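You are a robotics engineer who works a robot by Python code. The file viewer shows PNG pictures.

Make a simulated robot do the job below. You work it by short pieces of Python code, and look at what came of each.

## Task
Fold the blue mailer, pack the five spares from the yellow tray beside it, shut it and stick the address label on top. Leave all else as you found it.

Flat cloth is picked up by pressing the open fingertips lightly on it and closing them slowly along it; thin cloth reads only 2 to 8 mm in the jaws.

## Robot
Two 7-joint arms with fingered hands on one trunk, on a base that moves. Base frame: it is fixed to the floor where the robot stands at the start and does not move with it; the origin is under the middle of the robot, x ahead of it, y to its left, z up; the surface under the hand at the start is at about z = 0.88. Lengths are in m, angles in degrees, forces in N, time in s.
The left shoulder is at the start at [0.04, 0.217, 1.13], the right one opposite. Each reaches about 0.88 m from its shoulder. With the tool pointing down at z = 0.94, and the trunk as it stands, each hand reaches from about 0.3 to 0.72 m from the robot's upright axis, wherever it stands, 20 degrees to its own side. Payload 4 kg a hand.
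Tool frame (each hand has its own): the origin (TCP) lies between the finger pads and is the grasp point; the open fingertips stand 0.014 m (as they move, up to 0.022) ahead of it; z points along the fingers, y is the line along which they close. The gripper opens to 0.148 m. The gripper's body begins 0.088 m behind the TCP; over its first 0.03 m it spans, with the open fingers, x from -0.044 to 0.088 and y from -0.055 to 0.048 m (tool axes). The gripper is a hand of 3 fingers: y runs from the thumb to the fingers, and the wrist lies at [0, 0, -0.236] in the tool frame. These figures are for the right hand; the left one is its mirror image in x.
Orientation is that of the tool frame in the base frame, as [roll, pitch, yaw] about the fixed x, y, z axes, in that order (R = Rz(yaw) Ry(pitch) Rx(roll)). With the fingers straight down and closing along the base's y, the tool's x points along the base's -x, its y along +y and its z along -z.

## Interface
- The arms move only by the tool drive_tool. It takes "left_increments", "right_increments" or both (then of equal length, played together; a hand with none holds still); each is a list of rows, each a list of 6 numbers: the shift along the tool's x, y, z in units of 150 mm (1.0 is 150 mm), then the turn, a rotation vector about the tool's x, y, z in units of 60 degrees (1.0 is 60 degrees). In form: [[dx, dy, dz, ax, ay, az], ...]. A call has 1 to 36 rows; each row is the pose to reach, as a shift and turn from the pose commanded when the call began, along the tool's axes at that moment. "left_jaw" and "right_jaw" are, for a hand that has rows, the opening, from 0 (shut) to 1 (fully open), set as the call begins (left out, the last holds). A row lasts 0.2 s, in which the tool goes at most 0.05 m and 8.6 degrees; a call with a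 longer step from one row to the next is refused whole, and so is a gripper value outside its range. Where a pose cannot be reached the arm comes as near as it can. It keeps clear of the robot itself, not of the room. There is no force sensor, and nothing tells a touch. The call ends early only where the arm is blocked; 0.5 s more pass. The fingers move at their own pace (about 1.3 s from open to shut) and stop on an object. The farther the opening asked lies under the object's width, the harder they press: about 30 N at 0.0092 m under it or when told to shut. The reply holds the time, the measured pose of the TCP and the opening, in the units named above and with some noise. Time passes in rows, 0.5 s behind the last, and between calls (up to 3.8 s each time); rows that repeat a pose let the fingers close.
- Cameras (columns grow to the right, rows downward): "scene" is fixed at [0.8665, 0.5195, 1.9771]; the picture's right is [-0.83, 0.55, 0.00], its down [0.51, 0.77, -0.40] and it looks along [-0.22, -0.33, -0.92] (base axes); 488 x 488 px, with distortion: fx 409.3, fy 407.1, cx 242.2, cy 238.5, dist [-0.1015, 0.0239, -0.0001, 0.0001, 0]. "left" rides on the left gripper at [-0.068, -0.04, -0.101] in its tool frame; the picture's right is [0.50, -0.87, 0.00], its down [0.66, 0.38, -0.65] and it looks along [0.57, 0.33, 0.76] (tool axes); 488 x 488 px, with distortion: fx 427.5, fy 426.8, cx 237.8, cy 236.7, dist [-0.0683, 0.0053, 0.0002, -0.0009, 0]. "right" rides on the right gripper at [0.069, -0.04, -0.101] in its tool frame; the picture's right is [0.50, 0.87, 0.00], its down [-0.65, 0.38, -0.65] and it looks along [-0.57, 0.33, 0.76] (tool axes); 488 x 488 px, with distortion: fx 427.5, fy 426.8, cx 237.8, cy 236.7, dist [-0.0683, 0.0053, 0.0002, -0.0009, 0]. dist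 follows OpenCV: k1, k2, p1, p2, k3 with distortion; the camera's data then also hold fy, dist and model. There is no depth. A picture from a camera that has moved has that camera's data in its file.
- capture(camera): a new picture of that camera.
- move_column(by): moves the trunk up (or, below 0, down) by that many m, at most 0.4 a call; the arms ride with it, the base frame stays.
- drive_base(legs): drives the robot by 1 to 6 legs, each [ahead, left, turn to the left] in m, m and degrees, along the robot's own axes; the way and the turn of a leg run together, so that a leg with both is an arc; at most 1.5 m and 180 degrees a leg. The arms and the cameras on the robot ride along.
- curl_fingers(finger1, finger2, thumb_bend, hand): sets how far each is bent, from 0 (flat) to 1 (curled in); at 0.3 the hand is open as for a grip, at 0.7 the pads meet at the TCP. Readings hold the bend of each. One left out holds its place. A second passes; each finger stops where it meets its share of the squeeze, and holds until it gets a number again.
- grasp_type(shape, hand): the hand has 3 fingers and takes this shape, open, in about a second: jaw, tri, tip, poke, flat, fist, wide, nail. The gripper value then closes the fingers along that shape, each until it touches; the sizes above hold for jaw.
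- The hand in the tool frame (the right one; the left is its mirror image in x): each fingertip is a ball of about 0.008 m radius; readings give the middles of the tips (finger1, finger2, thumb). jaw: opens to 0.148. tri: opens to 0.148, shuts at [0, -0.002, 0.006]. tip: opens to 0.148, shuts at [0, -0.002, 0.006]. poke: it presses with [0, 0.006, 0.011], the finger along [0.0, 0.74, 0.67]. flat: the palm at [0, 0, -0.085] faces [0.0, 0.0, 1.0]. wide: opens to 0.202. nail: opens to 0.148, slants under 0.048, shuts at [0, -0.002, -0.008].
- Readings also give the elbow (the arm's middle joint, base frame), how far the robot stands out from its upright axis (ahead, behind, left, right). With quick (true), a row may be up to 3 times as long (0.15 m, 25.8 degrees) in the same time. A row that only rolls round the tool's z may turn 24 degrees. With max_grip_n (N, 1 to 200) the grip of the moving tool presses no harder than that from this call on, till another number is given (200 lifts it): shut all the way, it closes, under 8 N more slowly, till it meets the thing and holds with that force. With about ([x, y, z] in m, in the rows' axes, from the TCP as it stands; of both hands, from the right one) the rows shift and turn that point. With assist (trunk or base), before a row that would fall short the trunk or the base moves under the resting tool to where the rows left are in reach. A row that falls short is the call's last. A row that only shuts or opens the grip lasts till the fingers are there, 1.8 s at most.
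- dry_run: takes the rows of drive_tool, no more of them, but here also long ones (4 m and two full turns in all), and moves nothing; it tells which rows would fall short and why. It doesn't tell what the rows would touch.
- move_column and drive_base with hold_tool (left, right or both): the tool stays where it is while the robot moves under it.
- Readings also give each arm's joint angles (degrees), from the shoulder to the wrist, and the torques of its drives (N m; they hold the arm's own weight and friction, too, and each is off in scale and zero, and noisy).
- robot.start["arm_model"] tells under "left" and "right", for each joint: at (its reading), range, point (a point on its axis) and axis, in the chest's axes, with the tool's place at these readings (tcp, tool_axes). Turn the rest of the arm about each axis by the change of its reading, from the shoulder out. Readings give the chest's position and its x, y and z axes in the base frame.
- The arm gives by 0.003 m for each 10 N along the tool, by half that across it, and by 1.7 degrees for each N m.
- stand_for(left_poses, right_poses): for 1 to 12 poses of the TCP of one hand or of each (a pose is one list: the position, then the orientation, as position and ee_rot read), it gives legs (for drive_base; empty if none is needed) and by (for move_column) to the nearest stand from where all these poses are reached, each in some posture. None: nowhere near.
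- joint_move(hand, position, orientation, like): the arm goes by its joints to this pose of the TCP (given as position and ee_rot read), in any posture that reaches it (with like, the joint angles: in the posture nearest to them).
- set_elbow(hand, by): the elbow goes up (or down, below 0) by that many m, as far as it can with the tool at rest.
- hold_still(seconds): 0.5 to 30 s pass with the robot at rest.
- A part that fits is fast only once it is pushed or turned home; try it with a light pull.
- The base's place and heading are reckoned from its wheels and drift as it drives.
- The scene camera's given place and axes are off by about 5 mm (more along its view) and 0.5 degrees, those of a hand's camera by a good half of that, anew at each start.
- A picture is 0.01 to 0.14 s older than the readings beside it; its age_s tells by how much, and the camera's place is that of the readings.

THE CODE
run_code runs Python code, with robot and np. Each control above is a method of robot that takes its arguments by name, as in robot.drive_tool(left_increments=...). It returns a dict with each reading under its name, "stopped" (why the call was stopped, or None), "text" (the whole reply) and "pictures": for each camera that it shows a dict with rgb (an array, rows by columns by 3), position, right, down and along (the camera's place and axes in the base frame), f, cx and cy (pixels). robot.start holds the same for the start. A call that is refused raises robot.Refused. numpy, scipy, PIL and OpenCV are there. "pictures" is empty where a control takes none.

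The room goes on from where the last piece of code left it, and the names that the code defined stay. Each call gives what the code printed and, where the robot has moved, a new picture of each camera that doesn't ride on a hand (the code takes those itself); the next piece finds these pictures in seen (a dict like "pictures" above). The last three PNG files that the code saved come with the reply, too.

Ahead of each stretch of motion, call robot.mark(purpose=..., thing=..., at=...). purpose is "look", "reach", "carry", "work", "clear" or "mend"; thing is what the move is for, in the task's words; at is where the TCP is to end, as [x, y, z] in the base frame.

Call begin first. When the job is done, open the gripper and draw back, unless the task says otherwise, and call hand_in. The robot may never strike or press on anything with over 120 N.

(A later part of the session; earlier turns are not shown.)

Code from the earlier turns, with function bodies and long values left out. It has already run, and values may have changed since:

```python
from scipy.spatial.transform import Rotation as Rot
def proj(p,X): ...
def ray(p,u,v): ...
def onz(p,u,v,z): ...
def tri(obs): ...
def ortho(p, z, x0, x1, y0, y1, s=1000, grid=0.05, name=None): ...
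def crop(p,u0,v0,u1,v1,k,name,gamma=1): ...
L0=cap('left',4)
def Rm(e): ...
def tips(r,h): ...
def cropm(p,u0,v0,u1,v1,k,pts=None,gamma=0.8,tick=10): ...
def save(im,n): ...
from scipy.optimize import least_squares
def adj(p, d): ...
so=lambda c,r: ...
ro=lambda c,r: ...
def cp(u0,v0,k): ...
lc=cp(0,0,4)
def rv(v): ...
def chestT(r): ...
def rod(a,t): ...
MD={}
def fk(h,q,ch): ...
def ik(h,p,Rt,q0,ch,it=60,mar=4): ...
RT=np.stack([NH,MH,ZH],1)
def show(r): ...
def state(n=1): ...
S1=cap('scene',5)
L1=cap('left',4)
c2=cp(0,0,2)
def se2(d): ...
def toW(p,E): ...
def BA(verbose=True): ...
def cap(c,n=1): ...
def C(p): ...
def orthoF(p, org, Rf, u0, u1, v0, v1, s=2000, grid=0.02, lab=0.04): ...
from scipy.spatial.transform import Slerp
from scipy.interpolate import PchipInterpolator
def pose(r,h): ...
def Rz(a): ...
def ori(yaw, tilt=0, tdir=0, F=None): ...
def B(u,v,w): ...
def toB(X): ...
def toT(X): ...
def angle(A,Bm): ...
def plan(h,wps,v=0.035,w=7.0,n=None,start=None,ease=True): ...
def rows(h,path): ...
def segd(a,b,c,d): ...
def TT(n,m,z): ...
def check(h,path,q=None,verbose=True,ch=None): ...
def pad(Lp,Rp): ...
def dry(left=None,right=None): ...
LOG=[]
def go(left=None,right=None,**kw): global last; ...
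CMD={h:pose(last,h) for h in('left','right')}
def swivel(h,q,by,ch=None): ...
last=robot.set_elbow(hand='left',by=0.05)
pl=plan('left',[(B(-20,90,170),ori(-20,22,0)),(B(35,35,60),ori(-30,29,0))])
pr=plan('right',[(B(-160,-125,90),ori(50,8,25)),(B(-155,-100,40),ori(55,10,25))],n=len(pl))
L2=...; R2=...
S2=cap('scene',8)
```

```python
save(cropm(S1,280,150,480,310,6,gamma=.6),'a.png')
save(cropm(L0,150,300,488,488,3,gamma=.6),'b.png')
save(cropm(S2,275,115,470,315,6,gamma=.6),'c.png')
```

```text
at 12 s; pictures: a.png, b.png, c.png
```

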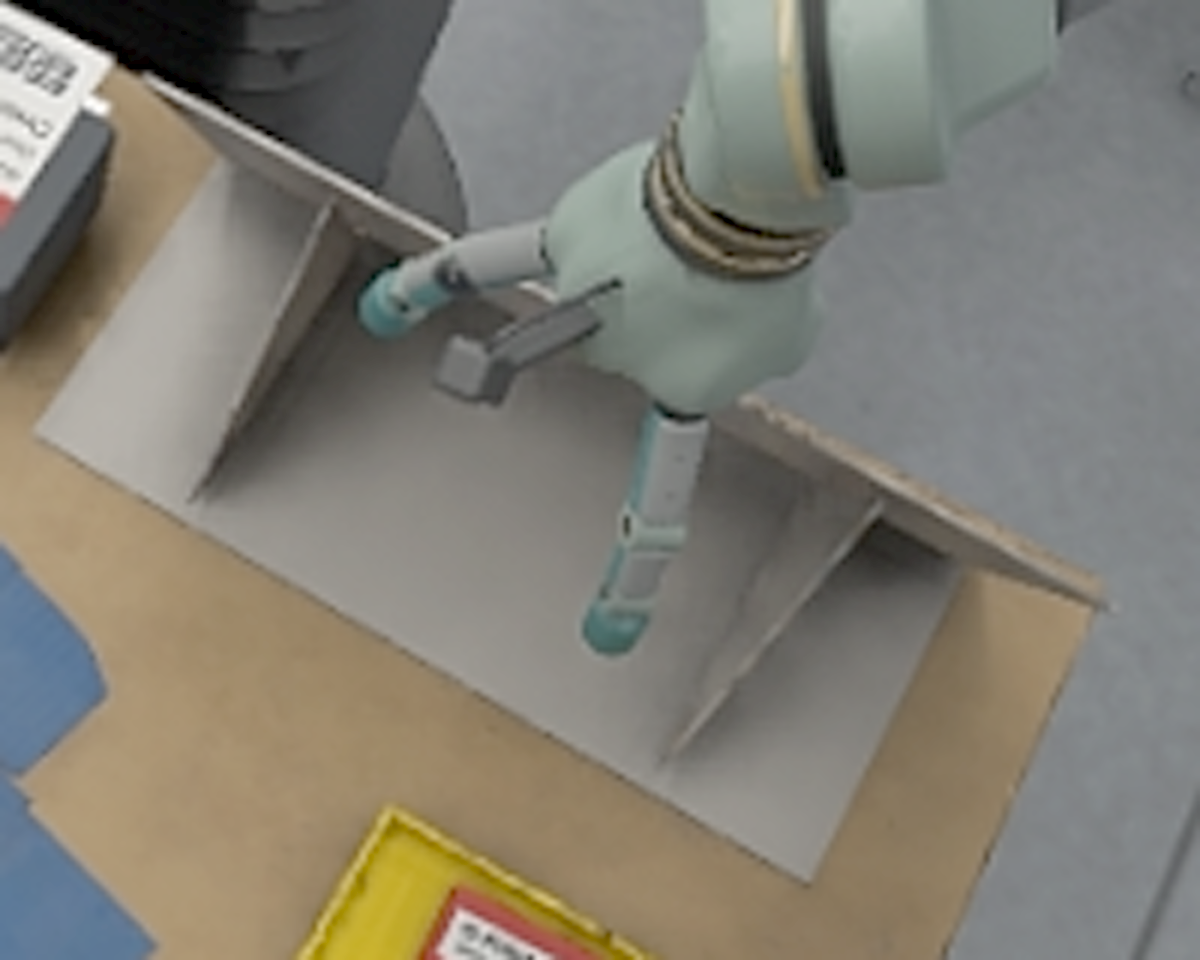

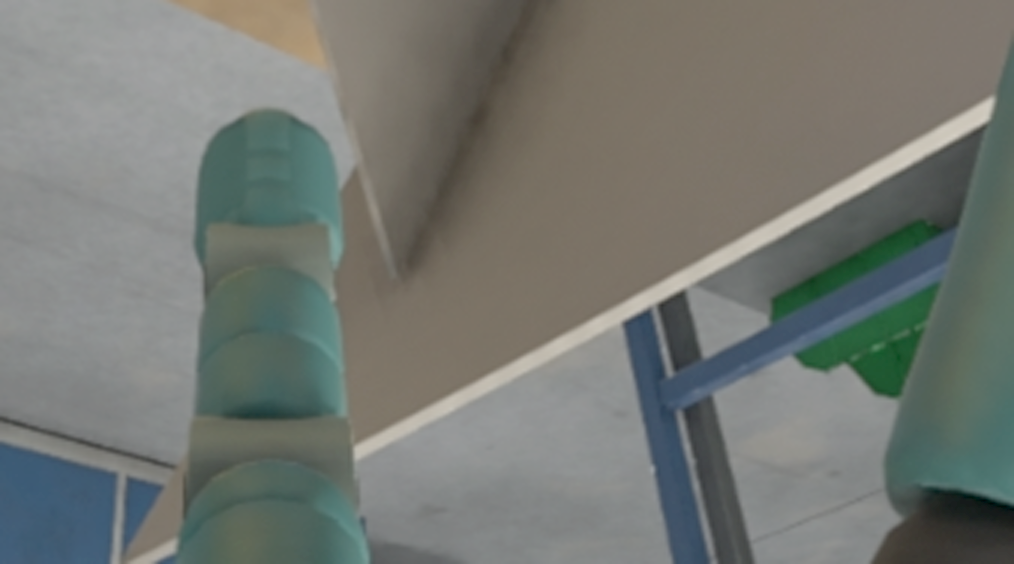

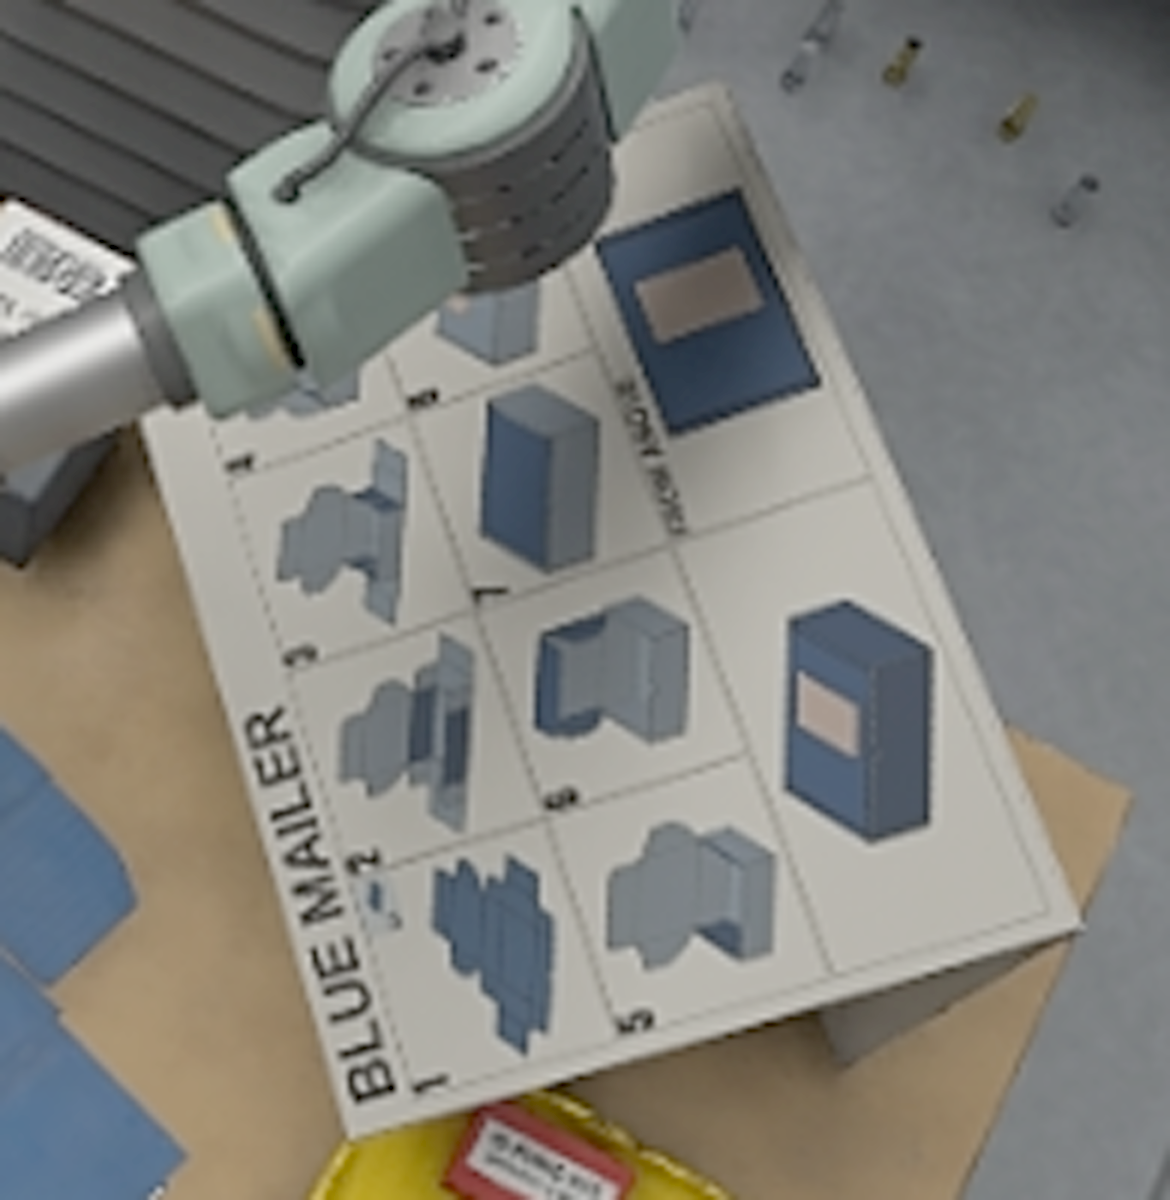

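```python
def easel_pts(g):
    W,Lc,al,Db,gm,gt,gb=g   # width, card length, card angle, base depth, gusset offset, gusset top along card, gusset foot
    d=np.array([np.cos(al),0,np.sin(al)]); y=np.array([0,1.,0]); x=np.array([1.,0,0])
    return dict(FL=y*W/2,FR=-y*W/2,TL=d*Lc+y*W/2,TR=d*Lc-y*W/2,EL=x*Db+y*W/2,ER=x*Db-y*W/2,GTL=d*gt+y*gm,GTR=d*gt-y*gm,GBL=x*gb+y*gm,GBR=x*gb-y*gm)
a6=cp(280,150,6); b3=cp(150,300,3); n6=cp(275,115,6)
Sc1,Sc2,Lc0,Lc1=C(S1),C(S2),C(L0),C(L1)
old_pts=[('TL',Sc1,a6(1106,603)),('TR',Sc1,a6(146,77)),('EL',Sc1,a6(808,884)),('ER',Sc1,a6(36,431)),('GTL',Sc1,a6(882,507)),('GTR',Sc1,a6(332,207)),('GBL',Sc1,a6(662,764)),('GBR',Sc1,a6(193,500)),
 ('EL',Lc0,lc(713,984)),('EL',Lc1,c2(107,241)),('GBL',Lc0,lc(903,818)),('GBL',Lc1,c2(258,174)),('GBR',Lc0,c2(810,17)),('GTL',Lc0,b3(400,278)),('GTL',Lc1,c2(255,597))]
old_lines=[('TL','TR',Lc0,b3(360,450)),('TL','TR',Lc0,b3(990,110)),('TL','TR',Lc1,c2(30,742)),('TL','TR',Lc1,c2(970,393)),('FL','FR',Lc0,c2(677,547)),('FL','FR',Lc0,c2(970,315)),('FL','FR',Lc1,c2(445,445)),('FL','FR',Lc1,c2(905,246)),('FL','TL',Lc1,c2(248,555)),('FL','TL',Lc1,c2(25,710)),('FL','TL',Lc0,b3(352,170))]
new_pts=[('TL',Sc2,n6(350,1140)),('FL',Sc2,n6(1082,928)),('FR',Sc2,n6(725,82)),('EL',Sc2,n6(845,1066))]
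new_lines=[('TL','TR',Sc2,n6(139,422)),('FR','TR',Sc2,n6(650,102))]
def lres(p,A,B_,uv):
    d=ray(p,*uv); nn=np.cross(A-p['position'],B_-p['position']); return d@nn/np.linalg.norm(nn)*p['f']
def eres(x):
    E=easel_pts(x[:7]); r=[]
    Ro=RT@Rz(x[9]); to=TT(x[7],x[8],.881); Rn=RT@rv(x[13:16]); tn=RT@x[10:13]
    for (Rq,tq,pts,lines) in((Ro,to,old_pts,old_lines),(Rn,tn,new_pts,new_lines)):
        for n,p,uv in pts: r+=list(proj(p,Rq@E[n]+tq)-uv)
        for a_,b_,p,uv in lines: r.append(lres(p,Rq@E[a_]+tq,Rq@E[b_]+tq,uv))
    return np.array(r)
x0=np.r_[.42,.297,1.13,.19,.13,.23,.18,.32,.147,0,.3,.25,1.06,Rot.from_matrix(Rz(-45)@rv([0,1.8,0])).as_rotvec()]
s=least_squares(eres,x0,x_scale=.01,loss='soft_l1'); print(s.cost,s.x.round(4),eres(s.x).round(1))
EG=s.x[:7]; EPt=easel_pts(EG); EOLD=(RT@Rz(s.x[9]),TT(s.x[7],s.x[8],.881)); ENEW=(RT@rv(s.x[13:16]),RT@s.x[10:13])
for n in EPt: print(n,toT(EOLD[0]@EPt[n]+EOLD[1]).round(3),toT(ENEW[0]@EPt[n]+ENEW[1]).round(3))
print(Rot.from_rotvec(s.x[13:16]).as_euler('yxz',degrees=True))
d=np.array([np.cos(EG[2]),0,np.sin(EG[2])]); Rf=ENEW[0]@np.stack([d,[0,1,0],np.cross(d,[0,1,0])],1)
save(orthoF(Sc2,ENEW[1],Rf,-.01,.31,-.22,.22,s=2800,grid=1,lab=.02),'a.png')
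```

```text
13.368802304940036 [ 0.4194  0.305   1.0497  0.1905  0.1269  0.2361  0.1804  0.3194  0.151
 -1.1462  0.3307  0.2279  1.0677  0.5753  1.3588 -0.6636] [ 2.4  1.7 -0.5 -0.1  0.1 -0.2 -0.4  0.1  1.4 -2.   0.8 -2.7 -0.5  1.4
 -0.4  0.1  0.2 -0.2  0.7 -0.7 -0.3  1.1 -0.5  0.1  0.2  0.4  0.6  0.7
  2.5  0.8 -0.1 -0.1 -0.1  0.9  0.1 -0.   0.1  0.2 -1.  -1.2 -0.  -0.2
  0.3  0.1 -0.2  0.1 -0.4 -0.1 -0.3  0.1  0.9]
FL [0.324 0.361 0.881] [0.482 0.373 1.067]
FR [ 0.315 -0.059  0.881] [0.179 0.083 1.069]
TL [0.475 0.358 1.146] [0.677 0.169 0.95 ]
TR [ 0.467 -0.062  1.146] [ 0.374 -0.121  0.952]
EL [0.514 0.357 0.881] [0.498 0.354 0.878]
ER [ 0.506 -0.062  0.881] [0.195 0.064 0.88 ]
GTL [0.439 0.276 1.086] [0.573 0.158 0.977]
GTR [0.434 0.022 1.086] [ 0.389 -0.018  0.978]
GBL [0.502 0.274 0.881] [0.438 0.298 0.888]
GBR [0.497 0.021 0.881] [0.254 0.123 0.89 ]
[ 82.5875963   -0.31696933 -46.25423779]
at 12 s; pictures: a.png
```

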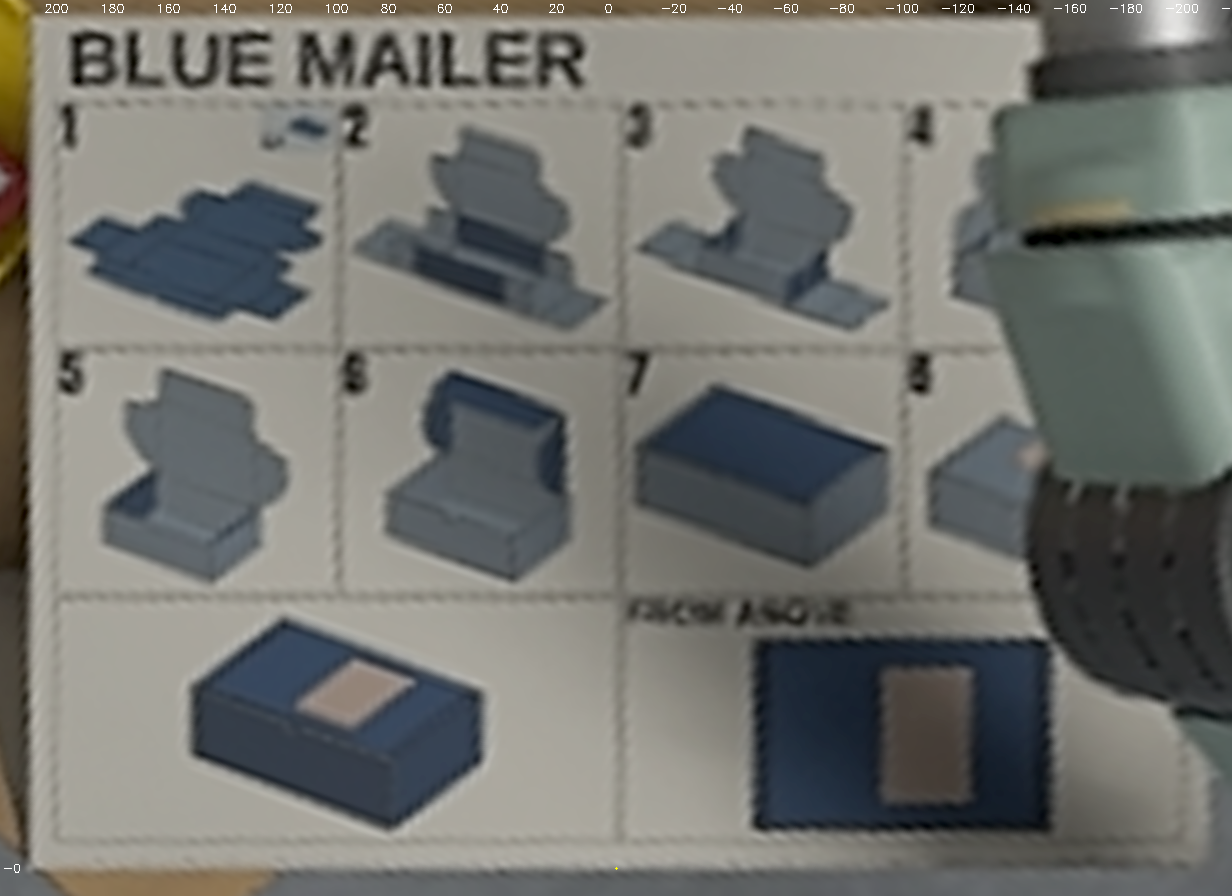

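```python
def fingerplane(p,r,h,az,uv,half=0.0095):
    P0,Q=pose(r,h); e=np.array([np.cos(np.radians(az)),np.sin(np.radians(az)),0]); nn=np.cross([0,0,1],e)
    c=Q.T@(p['position']-P0); d=Q.T@ray(p,*uv); off=half*np.sign(c@nn)
    X=c+d*(off-c@nn)/(d@nn); return np.round([X@e*1000,X[2]*1000],1)
rr=LOG[-1]
print('nail thumb DIP',fingerplane(C(R2),rr,'right',-90,c2(128,293)),'f1 DIP',fingerplane(C(R2),rr,'right',30,c2(789,292)))
print('jaw f1 DIP',fingerplane(C(L2),rr,'left',150,c2(203,291)),'PIP',fingerplane(C(L2),rr,'left',150,c2(5,412)),'thumb DIP',fingerplane(C(L2),rr,'left',-90,c2(717,330)),'PIP',fingerplane(C(L2),rr,'left',-90,c2(965,408)))
for q in[(583,365),(600,315),(650,290),(740,270),(600,415),(650,441),(770,425)]: print('nail f1 outline',q,fingerplane(C(R2),rr,'right',30,c2(*q),0))
save(cropm(R2,270,100,488,260,5),'a.png')
save(cropm(S2,170,100,290,280,7),'b.png')
```

```text
nail thumb DIP [ 46.1 -14.3] f1 DIP [ 50.2 -18.3]
jaw f1 DIP [ 43.9 -13.7] PIP [ 54.5 -44. ] thumb DIP [ 36.6 -16.7] PIP [ 53.7 -43.4]
nail f1 outline (583, 365) [22.7  0.4]
nail f1 outline (600, 315) [26.7 10.8]
nail f1 outline (650, 290) [34.8 11.1]
nail f1 outline (740, 270) [47.3  5.5]
nail f1 outline (600, 415) [ 23.8 -12.1]
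nail f1 outline (650, 441) [ 29.3 -21. ]
nail f1 outline (770, 425) [ 42.7 -26.5]
at 12 s; pictures: a.png, b.png
```

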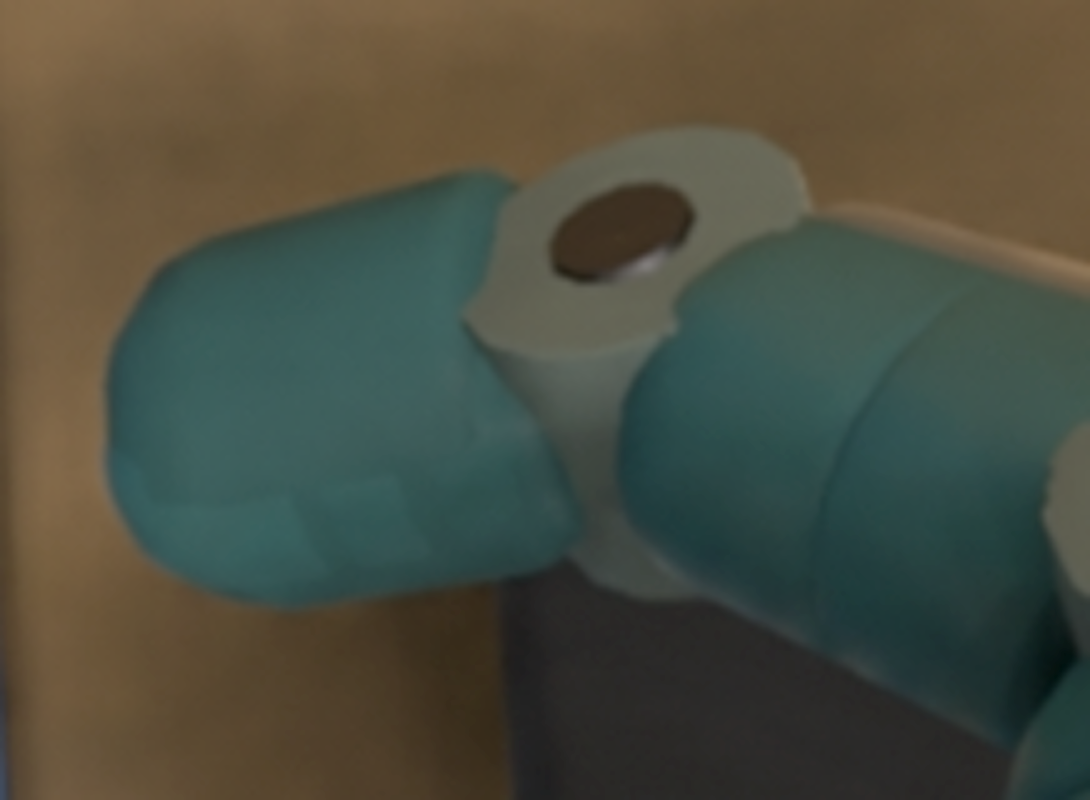

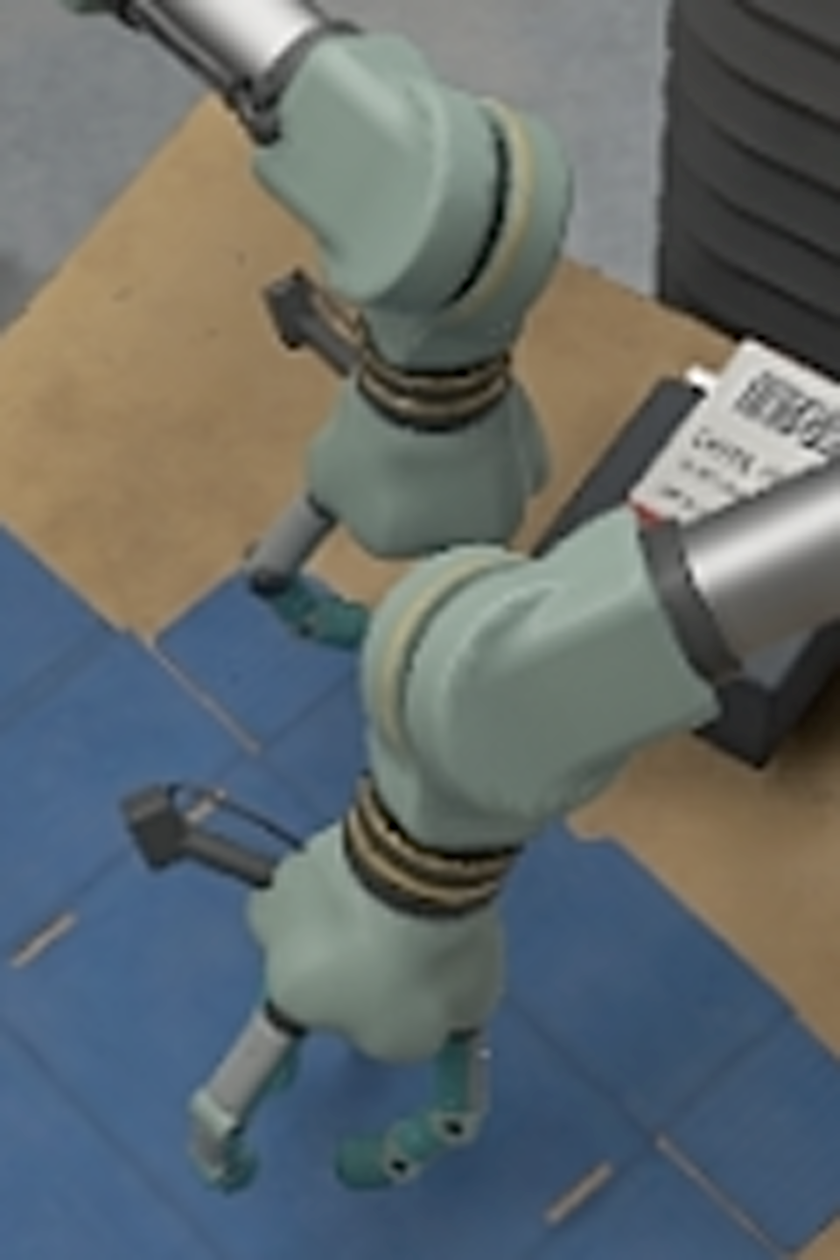

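```python
from scipy.spatial import cKDTree
ZT=0.879
def finger_rz(r,shape='jaw'):
    if shape=='nail' and r<34: tip=np.array([r,-8.2]); sl=np.radians(66)
    else: tip=np.array([r,6.]); sl=np.radians(48-.65*r)
    dip=tip+23*np.array([np.sin(sl),-np.cos(sl)]); mcp=np.array([32,-88.]); d=dip-mcp; Ld=np.linalg.norm(d); a=min((50**2-32**2+Ld**2)/(2*Ld),50); hh=np.sqrt(max(50**2-a*a,0)); e=d/Ld
    return np.array([mcp,mcp+a*e+hh*np.array([e[1],-e[0]]),dip,tip])/1000
def gap2r(g): return (g*1000+13.4)/1.875+0.5 if g>0.002 else 8
def hand_spheres(h,gap,shape='jaw',rs=None):
    out=[];nm=[]; sx=1 if h=='right' else -1
    for k,(n,az) in enumerate((('f1',30),('f2',150),('th',-90))):
        r=rs[k] if rs else min(82,8+gap/.148*74+ (1 if 0.01<gap<.12 else 0))
        J=finger_rz(r,shape); e=np.array([sx*np.cos(np.radians(az)),np.sin(np.radians(az))])
        for a,b,m in((0,1,5),(1,2,4),(2,3,3)):
            for t in np.arange(m)/m:
                q=J[a]+t*(J[b]-J[a]); out.append([*(e*q[0]),q[1],.0095]); nm.append(n)
        out.append([*(e*J[3][0]),J[3][1],.008]); nm.append(n+'tip')
        out.append([*(e*.028),-.108,.022]); nm.append('body')
    for z,r in((-.12,.034),(-.145,.032),(-.175,.035),(-.205,.05),(-.236,.062)): out.append([0,0,z,r]); nm.append('body' if z>-.19 else 'wrist')
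    out+=[[sx*.073,-.042,-.11,.018],[sx*.052,-.03,-.12,.012]]; nm+=['cam','cam']
    return np.array(out),nm
def arm_spheres(h,p,Q,P_,gap,shape='jaw',rs=None):
    Hs,nm=hand_spheres(h,gap,shape,rs); X=np.c_[p+Hs[:,:3]@Q.T,Hs[:,3]]; ex=[];nm=list(nm)
    for t in np.linspace(.25,1,7): ex.append([*(P_[1]+t*(P_[3]-P_[1])),.07 if t>.8 else .058]); nm.append('upper')
    for t in np.linspace(.15,.85,6): ex.append([*(P_[3]+t*(P_[5]-P_[3])),.055 if (t<.35 or t>.7) else .04]); nm.append('fore')
    return np.vstack([X,ex]),nm
def quad(a,b,c,d,s=.005):
    a,b,c,d=map(np.array,(a,b,c,d)); n=int(max(np.linalg.norm(b-a),np.linalg.norm(c-d))/s)+2; m=int(max(np.linalg.norm(d-a),np.linalg.norm(c-b))/s)+2
    u=np.linspace(0,1,n)[:,None,None]; v=np.linspace(0,1,m)[None,:,None]
    return ((1-u)*(1-v)*a+u*(1-v)*b+u*v*c+(1-u)*v*d).reshape(-1,3)
def boxpts(n0,n1,m0,m1,z0,z1,top=True):
    c=[(n0,m0),(n1,m0),(n1,m1),(n0,m1)]; o=[quad(TT(*c[i],z0),TT(*c[(i+1)%4],z0),TT(*c[(i+1)%4],z1),TT(*c[i],z1)) for i in range(4)]
    if top: o.append(quad(*[TT(*q,z1) for q in c]))
    return np.vstack(o)
E_=EPt; O3=np.zeros(3)
EASP=np.vstack([quad(E_['FL'],E_['FR'],E_['TR'],E_['TL'],.004),quad(E_['FL'],E_['FR'],E_['ER'],E_['EL'],.008)]+[quad(E_['GB'+s_],E_['GT'+s_],E_['GB'+s_]*[0,1,0],E_['GB'+s_]*[0,1,0],.008) for s_ in'LR'])
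OB={}
def set_easel(Rt): OB['easel']=cKDTree(EASP@Rt[0].T+Rt[1])
set_easel(ENEW)
OB['disp']=cKDTree(np.vstack([boxpts(.375,.482,-.216,-.10,ZT,.952),quad(TT(.34,-.19,.954),TT(.457,-.19,.954),TT(.457,-.114,.954),TT(.34,-.114,.954))]))
OB['tray']=cKDTree(boxpts(.588,.857,.17,.352,ZT,.896,False))
def clear(X,nm,skip=()):
    o={}
    for k,t in OB.items():
        if k in skip: continue
        d=t.query(X[:,:3])[0]-X[:,3]; i=d.argmin(); o[k]=(d[i],nm[i])
    Tt=toT(X[:,:3]); dd=np.linalg.norm(np.c_[np.maximum(0,np.maximum(.298-Tt[:,0],Tt[:,0]-.89)),np.maximum(0,np.maximum(-.503-Tt[:,1],Tt[:,1]-.427))],axis=1)
    d=np.where(dd>0,np.hypot(dd,np.maximum(0,Tt[:,2]-ZT)),Tt[:,2]-ZT)-X[:,3]; i=d.argmin(); o['table']=(d[i],nm[i]); return o
def sim(paths,gaps,shapes=None,q0=None,ch=None,skip=(),verbose=True,rs=None):
    ch=ch or chestT(last); shapes=shapes or {}; rs=rs or {}; q={h:np.array((q0 or {}).get(h,last[h+'_joint angles']),float) for h in CMD}; best={}; err={h:0 for h in CMD}
    n=max(len(p) for p in paths.values()); info={}
    for i in range(n):
        XX={}
        for h in CMD:
            if h in paths:
                p,Q=paths[h][min(i,len(paths[h])-1)]; q[h],e,P_=ik(h,p-.004*ch[1][:,0],Q,q[h],ch); err[h]=max(err[h],e)
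            else: p,Q,P_,_=fk(h,q[h],ch)
            g=gaps.get(h,last[h+'_finger_gap']); g=g[min(i,len(g)-1)] if hasattr(g,'__len__') else g
            X,nm=arm_spheres(h,p,Q,P_,g,shapes.get(h,'jaw'),rs.get(h)); XX[h]=(X,nm); info[h]=P_
            if h in paths:
                for k,(d,w) in clear(X,nm,skip).items():
                    if d<best.get((h,k),(9,))[0]: best[(h,k)]=(d,w,i)
        A,Bq=XX['left'],XX['right']; d=np.linalg.norm(A[0][:,None,:3]-Bq[0][None,:,:3],axis=-1)-A[0][:,None,3]-Bq[0][None,:,3]; j=np.unravel_index(d.argmin(),d.shape)
        if d[j]<best.get(('arms',''),(9,))[0]: best[('arms','')]=(d[j],A[1][j[0]]+'/'+Bq[1][j[1]],i)
    if verbose:
        for h in paths: print(h,len(paths[h]),'rows err %.4f'%err[h],'q',q[h].round(0),'elb',toT(info[h][3]).round(2),'wr',toT(info[h][5]).round(2))
        print('  ',' | '.join(f'{k[0][0]}-{k[1]} {v[0]*1000:.0f} {v[1]}@{v[2]}' for k,v in best.items() if v[0]<.08))
    return q,err,best
dE=np.array([np.cos(EG[2]),0,np.sin(EG[2])]); fE=np.array([-dE[2],0,dE[0]]); yE=np.array([0,1.,0])
def egrasp(Rt,a,b,depth,off):
    a,b=np.radians([a,b]); z=-dE*np.cos(a)*np.cos(b)+yE*np.sin(a)*np.cos(b)-fE*np.sin(b)
    e1=-(fE-(fE@z)*z); e1/=np.linalg.norm(e1)      # finger1 goes under the card
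    e2=np.cross(z,e1); x=np.cos(np.radians(30))*e1-np.sin(np.radians(30))*e2; y=np.cross(z,x)
    c=dE*(EG[1]-depth)+yE*off
    return Rt[0]@(c-.006*z)+Rt[1],Rt[0]@np.stack([x,y,z],1)
for a,b in[(40,35),(35,35),(40,30),(45,35),(30,32)]:
    for dep in(.015,.022):
        p,Q=egrasp(ENEW,a,b,dep,-.015); s_=''
        for gap in(.06,.045,.004):
            Hs,nm=hand_spheres('right',gap); X=np.c_[p+Hs[:,:3]@Q.T,Hs[:,3]]; k=[i for i,n in enumerate(nm) if gap>.01 or 'tip' not in n]
            o=clear(X[k],[nm[i] for i in k]); s_+=f' | gap {gap}: '+' '.join(f'{kk} {v[0]*1000:.0f}{v[1]}' for kk,v in o.items() if kk!='tray')
        print(a,b,dep,toT(p).round(3),toT(Q[:,2]).round(2),s_)
```

```text
40 35 0.015 [0.506 0.018 0.959] [-0.17  0.94 -0.29]  | gap 0.06: easel 8f2tip disp 18body table 30f1 | gap 0.045: easel 5f2tip disp 18body table 32f1 | gap 0.004: easel -0f1 disp 18body table 37cam
40 35 0.022 [0.501 0.023 0.962] [-0.17  0.94 -0.29]  | gap 0.06: easel 8f2tip disp 16body table 33f1 | gap 0.045: easel 5f2tip disp 16body table 35f1 | gap 0.004: easel -0f1 disp 16body table 40cam
35 35 0.015 [0.506 0.018 0.959] [-0.24  0.93 -0.28]  | gap 0.06: easel 8thtip disp 26body table 28f1 | gap 0.045: easel 5thtip disp 26body table 31f1 | gap 0.004: easel -0f1 disp 26body table 36cam
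35 35 0.022 [0.502 0.023 0.961] [-0.24  0.93 -0.28]  | gap 0.06: easel 8thtip disp 23body table 31f1 | gap 0.045: easel 5f2tip disp 23body table 34f1 | gap 0.004: easel -0f1 disp 23body table 39cam
40 30 0.015 [0.506 0.018 0.958] [-0.15  0.96 -0.21]  | gap 0.06: easel 9f2tip disp 13body table 24f1 | gap 0.045: easel 6thtip disp 13body table 27cam | gap 0.004: easel -0f2 disp 13body table 27cam
40 30 0.022 [0.501 0.022 0.961] [-0.15  0.96 -0.21]  | gap 0.06: easel 9f2tip disp 10body table 27f1 | gap 0.045: easel 6thtip disp 10body table 29cam | gap 0.004: easel -0th disp 10body table 29cam
45 35 0.015 [0.505 0.018 0.959] [-0.1   0.94 -0.31]  | gap 0.06: easel 8f2tip disp 10body table 32f1 | gap 0.045: easel 5thtip disp 10body table 34f1 | gap 0.004: easel -0f1 disp 10body table 38cam
45 35 0.022 [0.501 0.023 0.962] [-0.1   0.94 -0.31]  | gap 0.06: easel 8f2tip disp 9body table 34f1 | gap 0.045: easel 5thtip disp 9body table 37f1 | gap 0.004: easel -0f1 disp 9body table 41cam
30 32 0.015 [0.507 0.018 0.958] [-0.3   0.93 -0.21]  | gap 0.06: easel 9f2tip disp 33body table 24f1 | gap 0.045: easel 5f2tip disp 33body table 26f1 | gap 0.004: easel 0f2 disp 33body table 30cam
30 32 0.022 [0.502 0.023 0.961] [-0.3   0.93 -0.21]  | gap 0.06: easel 9f2tip disp 30body table 26f1 | gap 0.045: easel 5f2tip disp 30body table 29f1 | gap 0.004: easel -0f2 disp 30body table 33cam
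at 12 s; pictures: none, as the robot has not moved
```

```python
def oT(yaw,tilt=0,tdir=0): return ori(yaw,tilt,tdir,RT)
pl=plan('left',[(TT(.70,-.12,1.10),oT(-35,35,0)),(TT(.58,.10,1.25),oT(-15,45,15)),(TT(.36,.45,1.30),oT(10,55,35))],v=.045)
pr=plan('right',[(TT(.53,-.28,1.02),oT(50,12,60)),(TT(.55,-.26,1.07),oT(62,22,80))],n=len(pl))
q,_,_=sim({'left':pl,'right':pr},{})
GA,GB_,GD,GO=37,33,.02,-.015
pg,Qg=egrasp(ENEW,GA,GB_,GD,GO); dn=ENEW[0]@dE
pre=pg+.05*dn+[0,0,.006]
p2=plan('right',[(pre+TT(.01,-.07,.05),Slerp([0,1],Rot.from_matrix([pr[-1][1],Qg]))(.75).as_matrix()),(pre,Qg)],start=pr[-1])
q2,_,_=sim({'right':p2},{'right':np.linspace(.148,.07,6)},q0=q)
p3=plan('right',[(pg,Qg)],v=.015,start=p2[-1]); q3,_,_=sim({'right':p3},{'right':.07},q0=q2)
dry(pl,pr)
```

```text
left 23 rows err 0.0001 q [ 147.  103.  -98.  118. -160.  120. -120.] elb [0.02 0.39 1.23] wr [0.2  0.34 1.44]
right 23 rows err 0.0001 q [  85.   31.  -79.   92. -114.   93.   61.] elb [ 0.37 -0.57  1.25] wr [ 0.53 -0.35  1.29]
   l-table 63 thtip@0 | r-disp 32 f1@0 | r-table 28 f1tip@0 | a- 61 wrist/wrist@1
right 13 rows err 0.0001 q [ 55.  -1. -59.  40. -79.  77. -41.] elb [ 0.35 -0.38  1.07] wr [ 0.58 -0.24  1.01]
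   r-easel 16 f2tip@12 | r-disp 37 f1@9 | r-table 14 f1@12
right 5 rows err 0.0001 q [ 52.  -1. -60.  53. -82.  69. -29.] elb [ 0.34 -0.38  1.06] wr [ 0.55 -0.2   1.02]
   r-easel 10 f2tip@4 | r-disp 19 body@4 | r-table 16 f1@0
DRY: ok
at 12 s; pictures: scene
```

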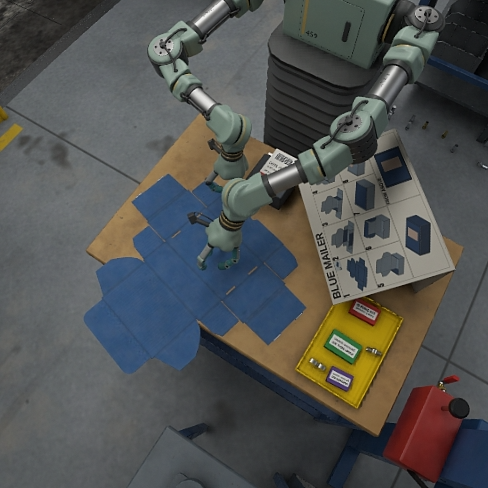

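```python
pl=plan('left',[(TT(.70,-.12,1.10),oT(-38,35,0)),(TT(.60,.12,1.25),oT(-25,42,10)),(TT(.42,.46,1.29),oT(-5,45,25))],v=.045)
pr=plan('right',[(TT(.53,-.28,1.02),oT(50,12,60)),(TT(.55,-.24,1.06),oT(66,26,85))],n=len(pl))
q,e,best=sim({'left':pl,'right':pr},{})
if dry(pl,pr):
    robot.mark(purpose='mend',thing='tipped instruction stand',at=[float(x) for x in pr[-1][0]])
    r=go(pl,pr)
    last=robot.grasp_type(shape='jaw',hand='right')
    R3=cap('right',3); L3=cap('left',3); S3=cap('scene',4)
    EP3=lambda Rt: np.array([Rt[0]@EPt[n]+Rt[1] for n in EPt]+[Rt[0]@(dE*EG[1]+yE*t)+Rt[1] for t in np.linspace(-.2,.2,9)])
    def front(p,X): return proj(p,X[((X-p['position'])@p['along'])>0.6*np.linalg.norm(X-p['position'],axis=1)])
    save(cropm(R3,0,0,488,488,2,front(C(R3),EP3(ENEW))),'a.png'); save(cropm(S3,200,80,488,400,3,front(C(S3),EP3(ENEW))),'b.png')
```

```text
left 22 rows err 0.0001 q [ 166.   94. -124.   99. -146.  112. -133.] elb [0.06 0.39 1.27] wr [0.26 0.39 1.46]
right 22 rows err 0.0000 q [  83.   29.  -78.   90. -112.   90.   56.] elb [ 0.37 -0.56  1.23] wr [ 0.54 -0.34  1.27]
   l-table 64 thtip@0 | r-disp 32 f1@0 | r-table 29 f1tip@0 | a- 61 wrist/wrist@1
DRY: ok
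left B [-432.5  559.5  412. ] err [-3.1 -0.6  2.7] ang 0.3 gap 0.0386 q [ 153.   93. -111.   99. -145.  112. -132.] elbT [0.06 0.39 1.28]
right B [-131.4  -84.9  179.6] err [-2.   0.7  0.3] ang 0.3 gap 0.0382 q [  82.   30.  -77.   91. -112.   90.   57.] elbT [ 0.37 -0.57  1.23]
at 18 s; pictures: scene, a.png, b.png
```

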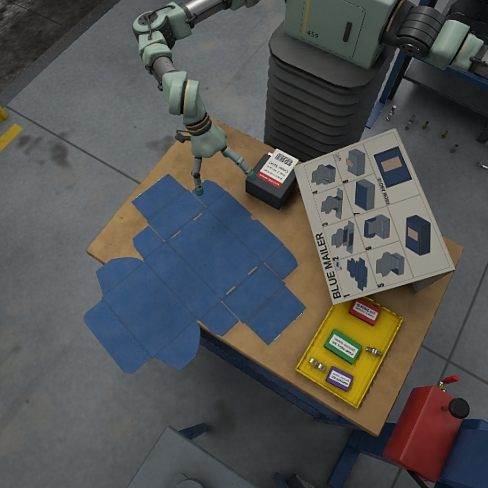

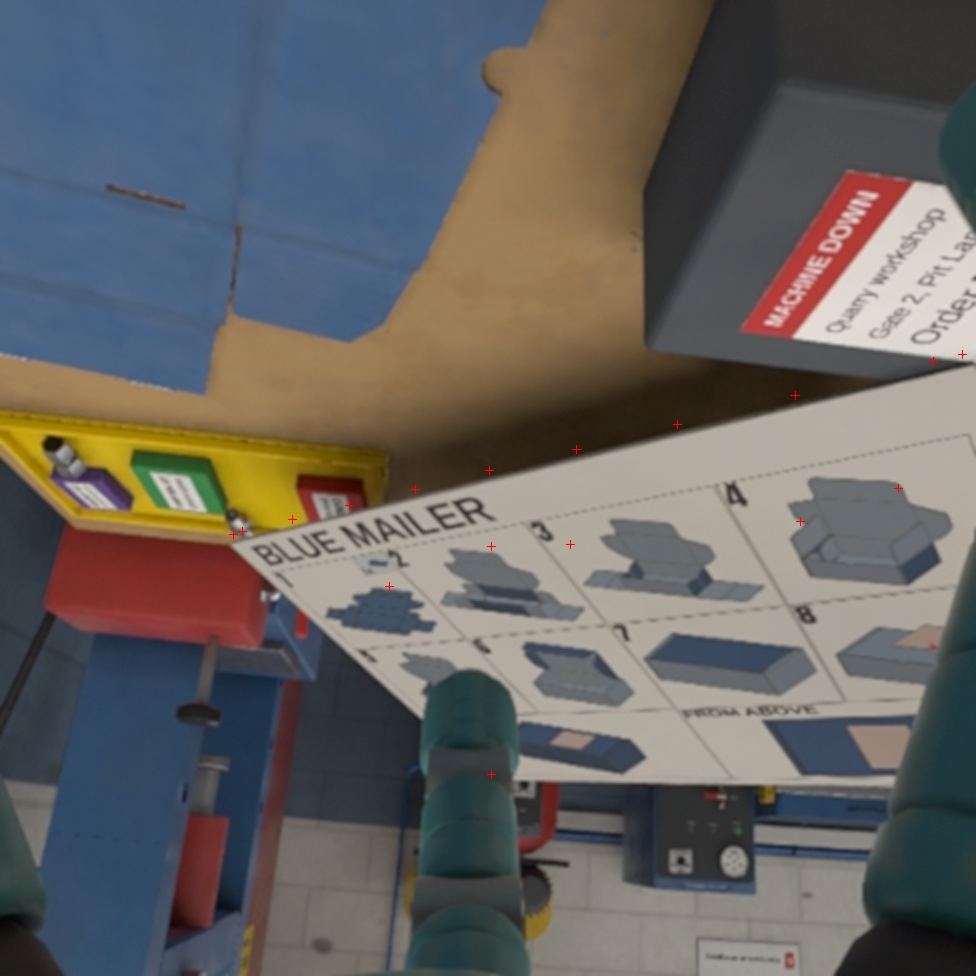

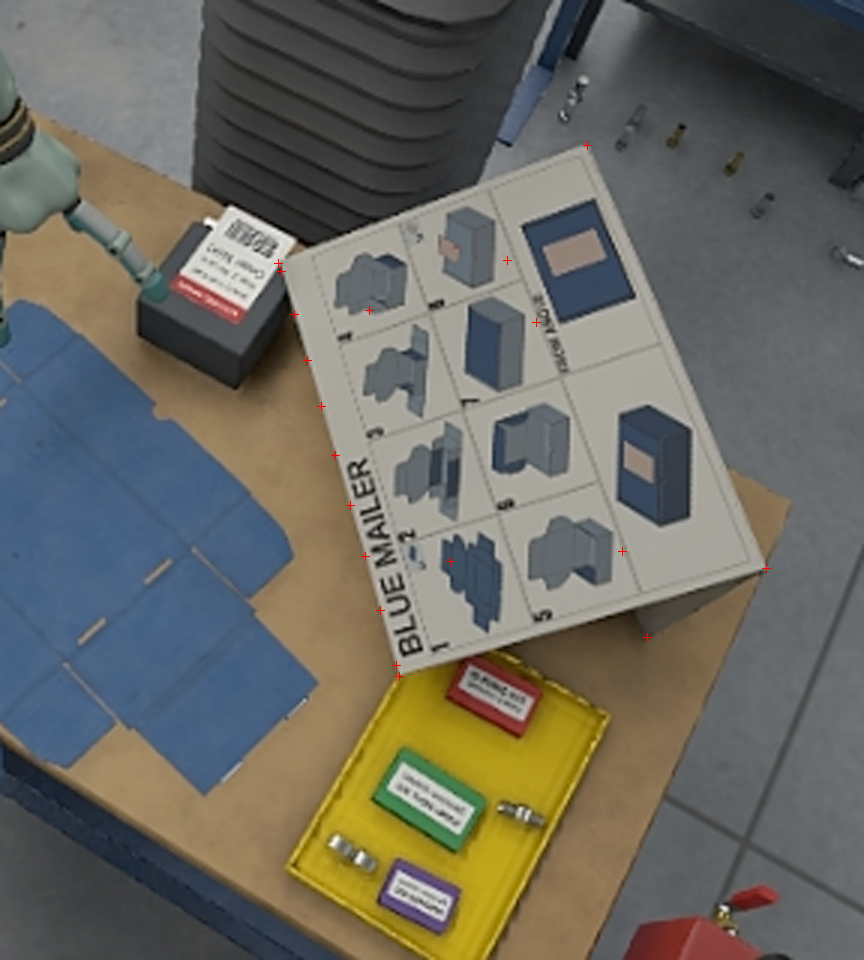

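```python
Sc3,Rc3=C(S3),C(R3); s3=cp(200,80,3)
new_pts=[('TL',Sc2,n6(350,1140)),('FL',Sc2,n6(1082,928)),('FR',Sc2,n6(725,82)),('EL',Sc2,n6(845,1066)),('TR',Sc3,s3(283,261)),('TL',Rc3,c2(232,541))]
new_lines=[('TL','TR',Rc3,c2(970,367)),('TL','TR',Rc3,c2(600,455)),('FL','FR',Rc3,c2(530,780)),('FL','FR',Rc3,c2(885,786)),('FL','TL',Rc3,c2(415,714))]
s=least_squares(eres,s.x,x_scale=.01,loss='soft_l1'); print(s.cost,s.x.round(4),eres(s.x).round(1)[-17:])
EG=s.x[:7]; EPt=easel_pts(EG); EOLD=(RT@Rz(s.x[9]),TT(s.x[7],s.x[8],.881)); ENEW=(RT@rv(s.x[13:16]),RT@s.x[10:13]); set_easel(ENEW)
dE=np.array([np.cos(EG[2]),0,np.sin(EG[2])]); fE=np.array([-dE[2],0,dE[0]])
for n in('TL','TR','EL','ER'): print(n,toT(EOLD[0]@EPt[n]+EOLD[1]).round(3),toT(ENEW[0]@EPt[n]+ENEW[1]).round(3))
def sync(*hs):
    for h in hs or('left','right'): CMD[h]=pose(last,h)
sync()
pg,Qg=egrasp(ENEW,GA,GB_,GD,GO); pg=pg-.0015*(ENEW[0]@fE); dn=ENEW[0]@dE
pre=pg+.045*dn+[0,0,.006]
p2=plan('right',[(pre+TT(.005,-.06,.05),Slerp([0,1],Rot.from_matrix([CMD['right'][1],Qg]))(.72).as_matrix()),(pre,Qg)])
q2,_,_=sim({'right':p2},{'right':np.linspace(.148,.07,6)})
if dry(right=p2):
    robot.mark(purpose='mend',thing='tipped instruction stand',at=[float(x) for x in pg])
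    r=go(right=p2,right_jaw=.47)
    R4=cap('right',2); save(cropm(R4,0,0,488,488,2,front(C(R4),EP3(ENEW))),'a.png')
```

```text
15.029770757280216 [ 0.4187  0.3035  1.0519  0.1903  0.1269  0.2355  0.1802  0.3196  0.1512
 -1.1791  0.3321  0.2294  1.0713  0.5832  1.3558 -0.6681] [-0.  -0.3  0.6 -0.   1.3 -0.5  0.2  0.1 -0.5 -0.3 -0.7  0.2  0.1  0.3
  0.  -0.2 -0.7]
TL [0.474 0.357 1.145] [0.677 0.168 0.956]
TR [ 0.466 -0.061  1.145] [ 0.372 -0.119  0.957]
EL [0.514 0.357 0.881] [0.501 0.355 0.882]
ER [ 0.505 -0.062  0.881] [0.196 0.068 0.883]
right 12 rows err 0.0001 q [ 54.  -0. -58.  45. -80.  75. -38.] elb [ 0.34 -0.38  1.07] wr [ 0.57 -0.23  1.01]
   r-easel 15 f2tip@11 | r-disp 28 f1@8 | r-table 20 f1@11
DRY: ok
right B [-208.4  131.1   72.1] err [-1.9 -3.5  0. ] ang 0.3 gap 0.0688 q [ 54.   0. -59.  46. -80.  75. -37.] elbT [ 0.34 -0.39  1.07]
at 21 s; pictures: scene, a.png
```

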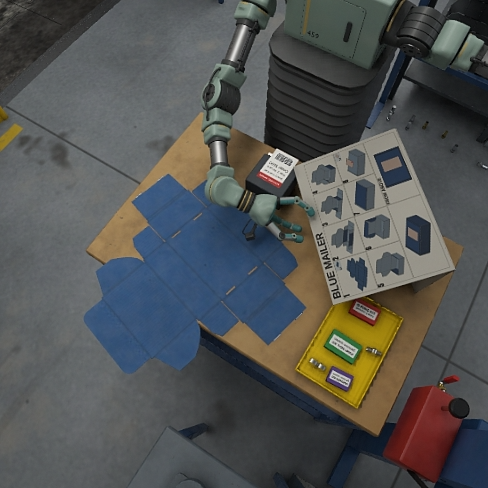

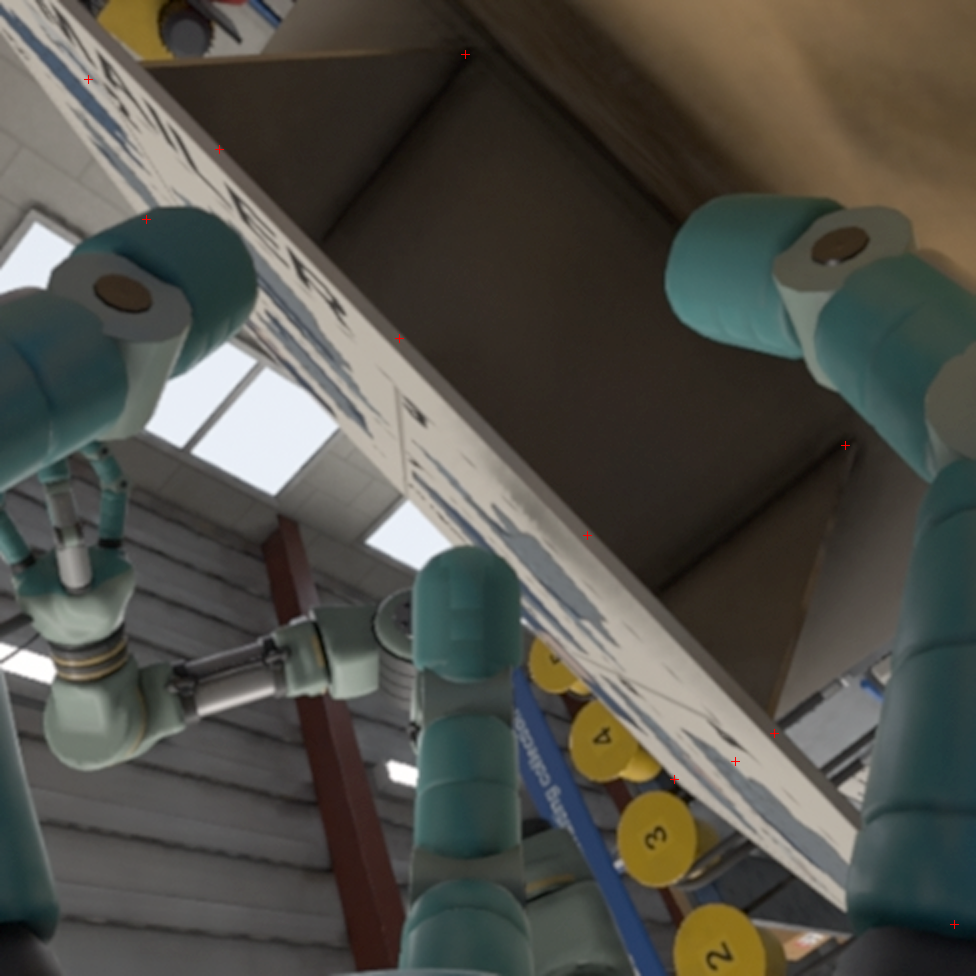

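```python
sync('right')
pg,Qg=egrasp(ENEW,GA,GB_,GD,GO); pg=pg+.001*(ENEW[0]@fE)
p3=plan('right',[(pg,Qg)],v=.016); sim({'right':p3},{'right':.069})
r=go(right=p3)
r=go(right=[(pg,Qg)],right_jaw=0,max_grip_n=12); print(r['right_fingertips'],r['right_bend'],r['right_joint torques'])
R5=cap('right',2); save(cropm(R5,0,0,488,488,2,front(C(R5),EP3(ENEW))),'a.png')
EL0=ENEW[0]@EPt['EL']+ENEW[1]; EL1=EOLD[0]@EPt['EL']+EOLD[1]
print(Rot.from_matrix(RT.T@ENEW[0]).as_euler('yxz',degrees=True))
def epose(phi,yaw,sh=(0,0,0),roll=0):
    Rq=RT@Rz(yaw)@rv([np.radians(roll),0,0])@rv([0,np.radians(phi),0]); return Rq,EL0+TT(*sh)-Rq@EPt['EL']
KEY=np.array([[82.6,-46.7,37,33,0,0],[70,-46.7,38,28,0,0],[52,-44,40,20,0,0],[36,-35,42,15,0,0],[24,-22,44,15,0,.002],[15,-9,45,15,.002,.006],[8,-2,45,15,.004,.01],[0,-1.2,45,15,.005,.012]])
def ek(t):
    k=PchipInterpolator(np.arange(len(KEY)),KEY)(t); Rt=epose(k[0],k[1],(k[4],k[5],0)); return Rt,egrasp(Rt,k[2],k[3],GD,GO)
path=[ek(t)[1] for t in np.linspace(0,7,29)[1:]]
sim({'right':path},{'right':.004},skip=('easel',))
for t in np.arange(0,7.1,1):
    Rt,g=ek(t); X=EASP@Rt[0].T+Rt[1]; Tt=toT(X)
    ped=np.hypot(np.maximum(0,Tt[:,0]-.22),np.maximum(0,Tt[:,1]+.03)).min()
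    print(t,toT(g[0]).round(3),'disp %.3f tray %.3f ped %.3f'%(OB['disp'].query(X)[0].min(),OB['tray'].query(X)[0].min(),ped))
```

```text
right 4 rows err 0.0001 q [ 52.   0. -59.  55. -82.  68. -27.] elb [ 0.34 -0.38  1.05] wr [ 0.55 -0.2   1.03]
   r-easel 12 f2tip@3 | r-disp 19 body@3 | r-table 22 f1@0
right B [-239.4  157.3   86.7] err [1.4 0.9 1.2] ang 0.4 gap 0.0688 q [ 52.  -0. -60.  55. -82.  68. -27.] elbT [ 0.34 -0.38  1.06]
right B [-238.   156.4   87.3] err [2.8 0.1 1.8] ang 0.4 gap 0.0036 q [ 52.   0. -60.  56. -82.  67. -26.] elbT [ 0.34 -0.39  1.06]
[[0.0128, 0.0088, 0.0066], [-0.0124, 0.0047, 0.0067], [0.0001, -0.0105, 0.0069]] [0.66, 0.67, 0.7] [13.25, -3.64, 2.8, 5.58, 0.12, 0.21, -0.09]
[ 82.5756839   -0.14605937 -46.71669468]
right 28 rows err 0.0017 q [ 97. -15. -94.  63. -78.  56. -46.] elb [ 0.38 -0.29  1.31] wr [ 0.47 -0.02  1.3 ]
   r-disp 23 body@0 | r-table 54 cam@0
0.0 [0.502 0.022 0.965] disp 0.001 tray 0.058 ped 0.049
1.0 [0.485 0.039 1.015] disp 0.056 tray 0.087 ped 0.049
2.0 [0.463 0.074 1.075] disp 0.127 tray 0.087 ped 0.053
3.0 [0.458 0.106 1.114] disp 0.159 tray 0.087 ped 0.057
4.0 [0.468 0.124 1.131] disp 0.075 tray 0.087 ped 0.045
5.0 [0.485 0.132 1.137] disp 0.047 tray 0.085 ped 0.036
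6.0 [0.483 0.137 1.137] disp 0.046 tray 0.083 ped 0.082
7.0 [0.452 0.139 1.133] disp 0.048 tray 0.082 ped 0.087
at 26 s; pictures: scene, a.png
```

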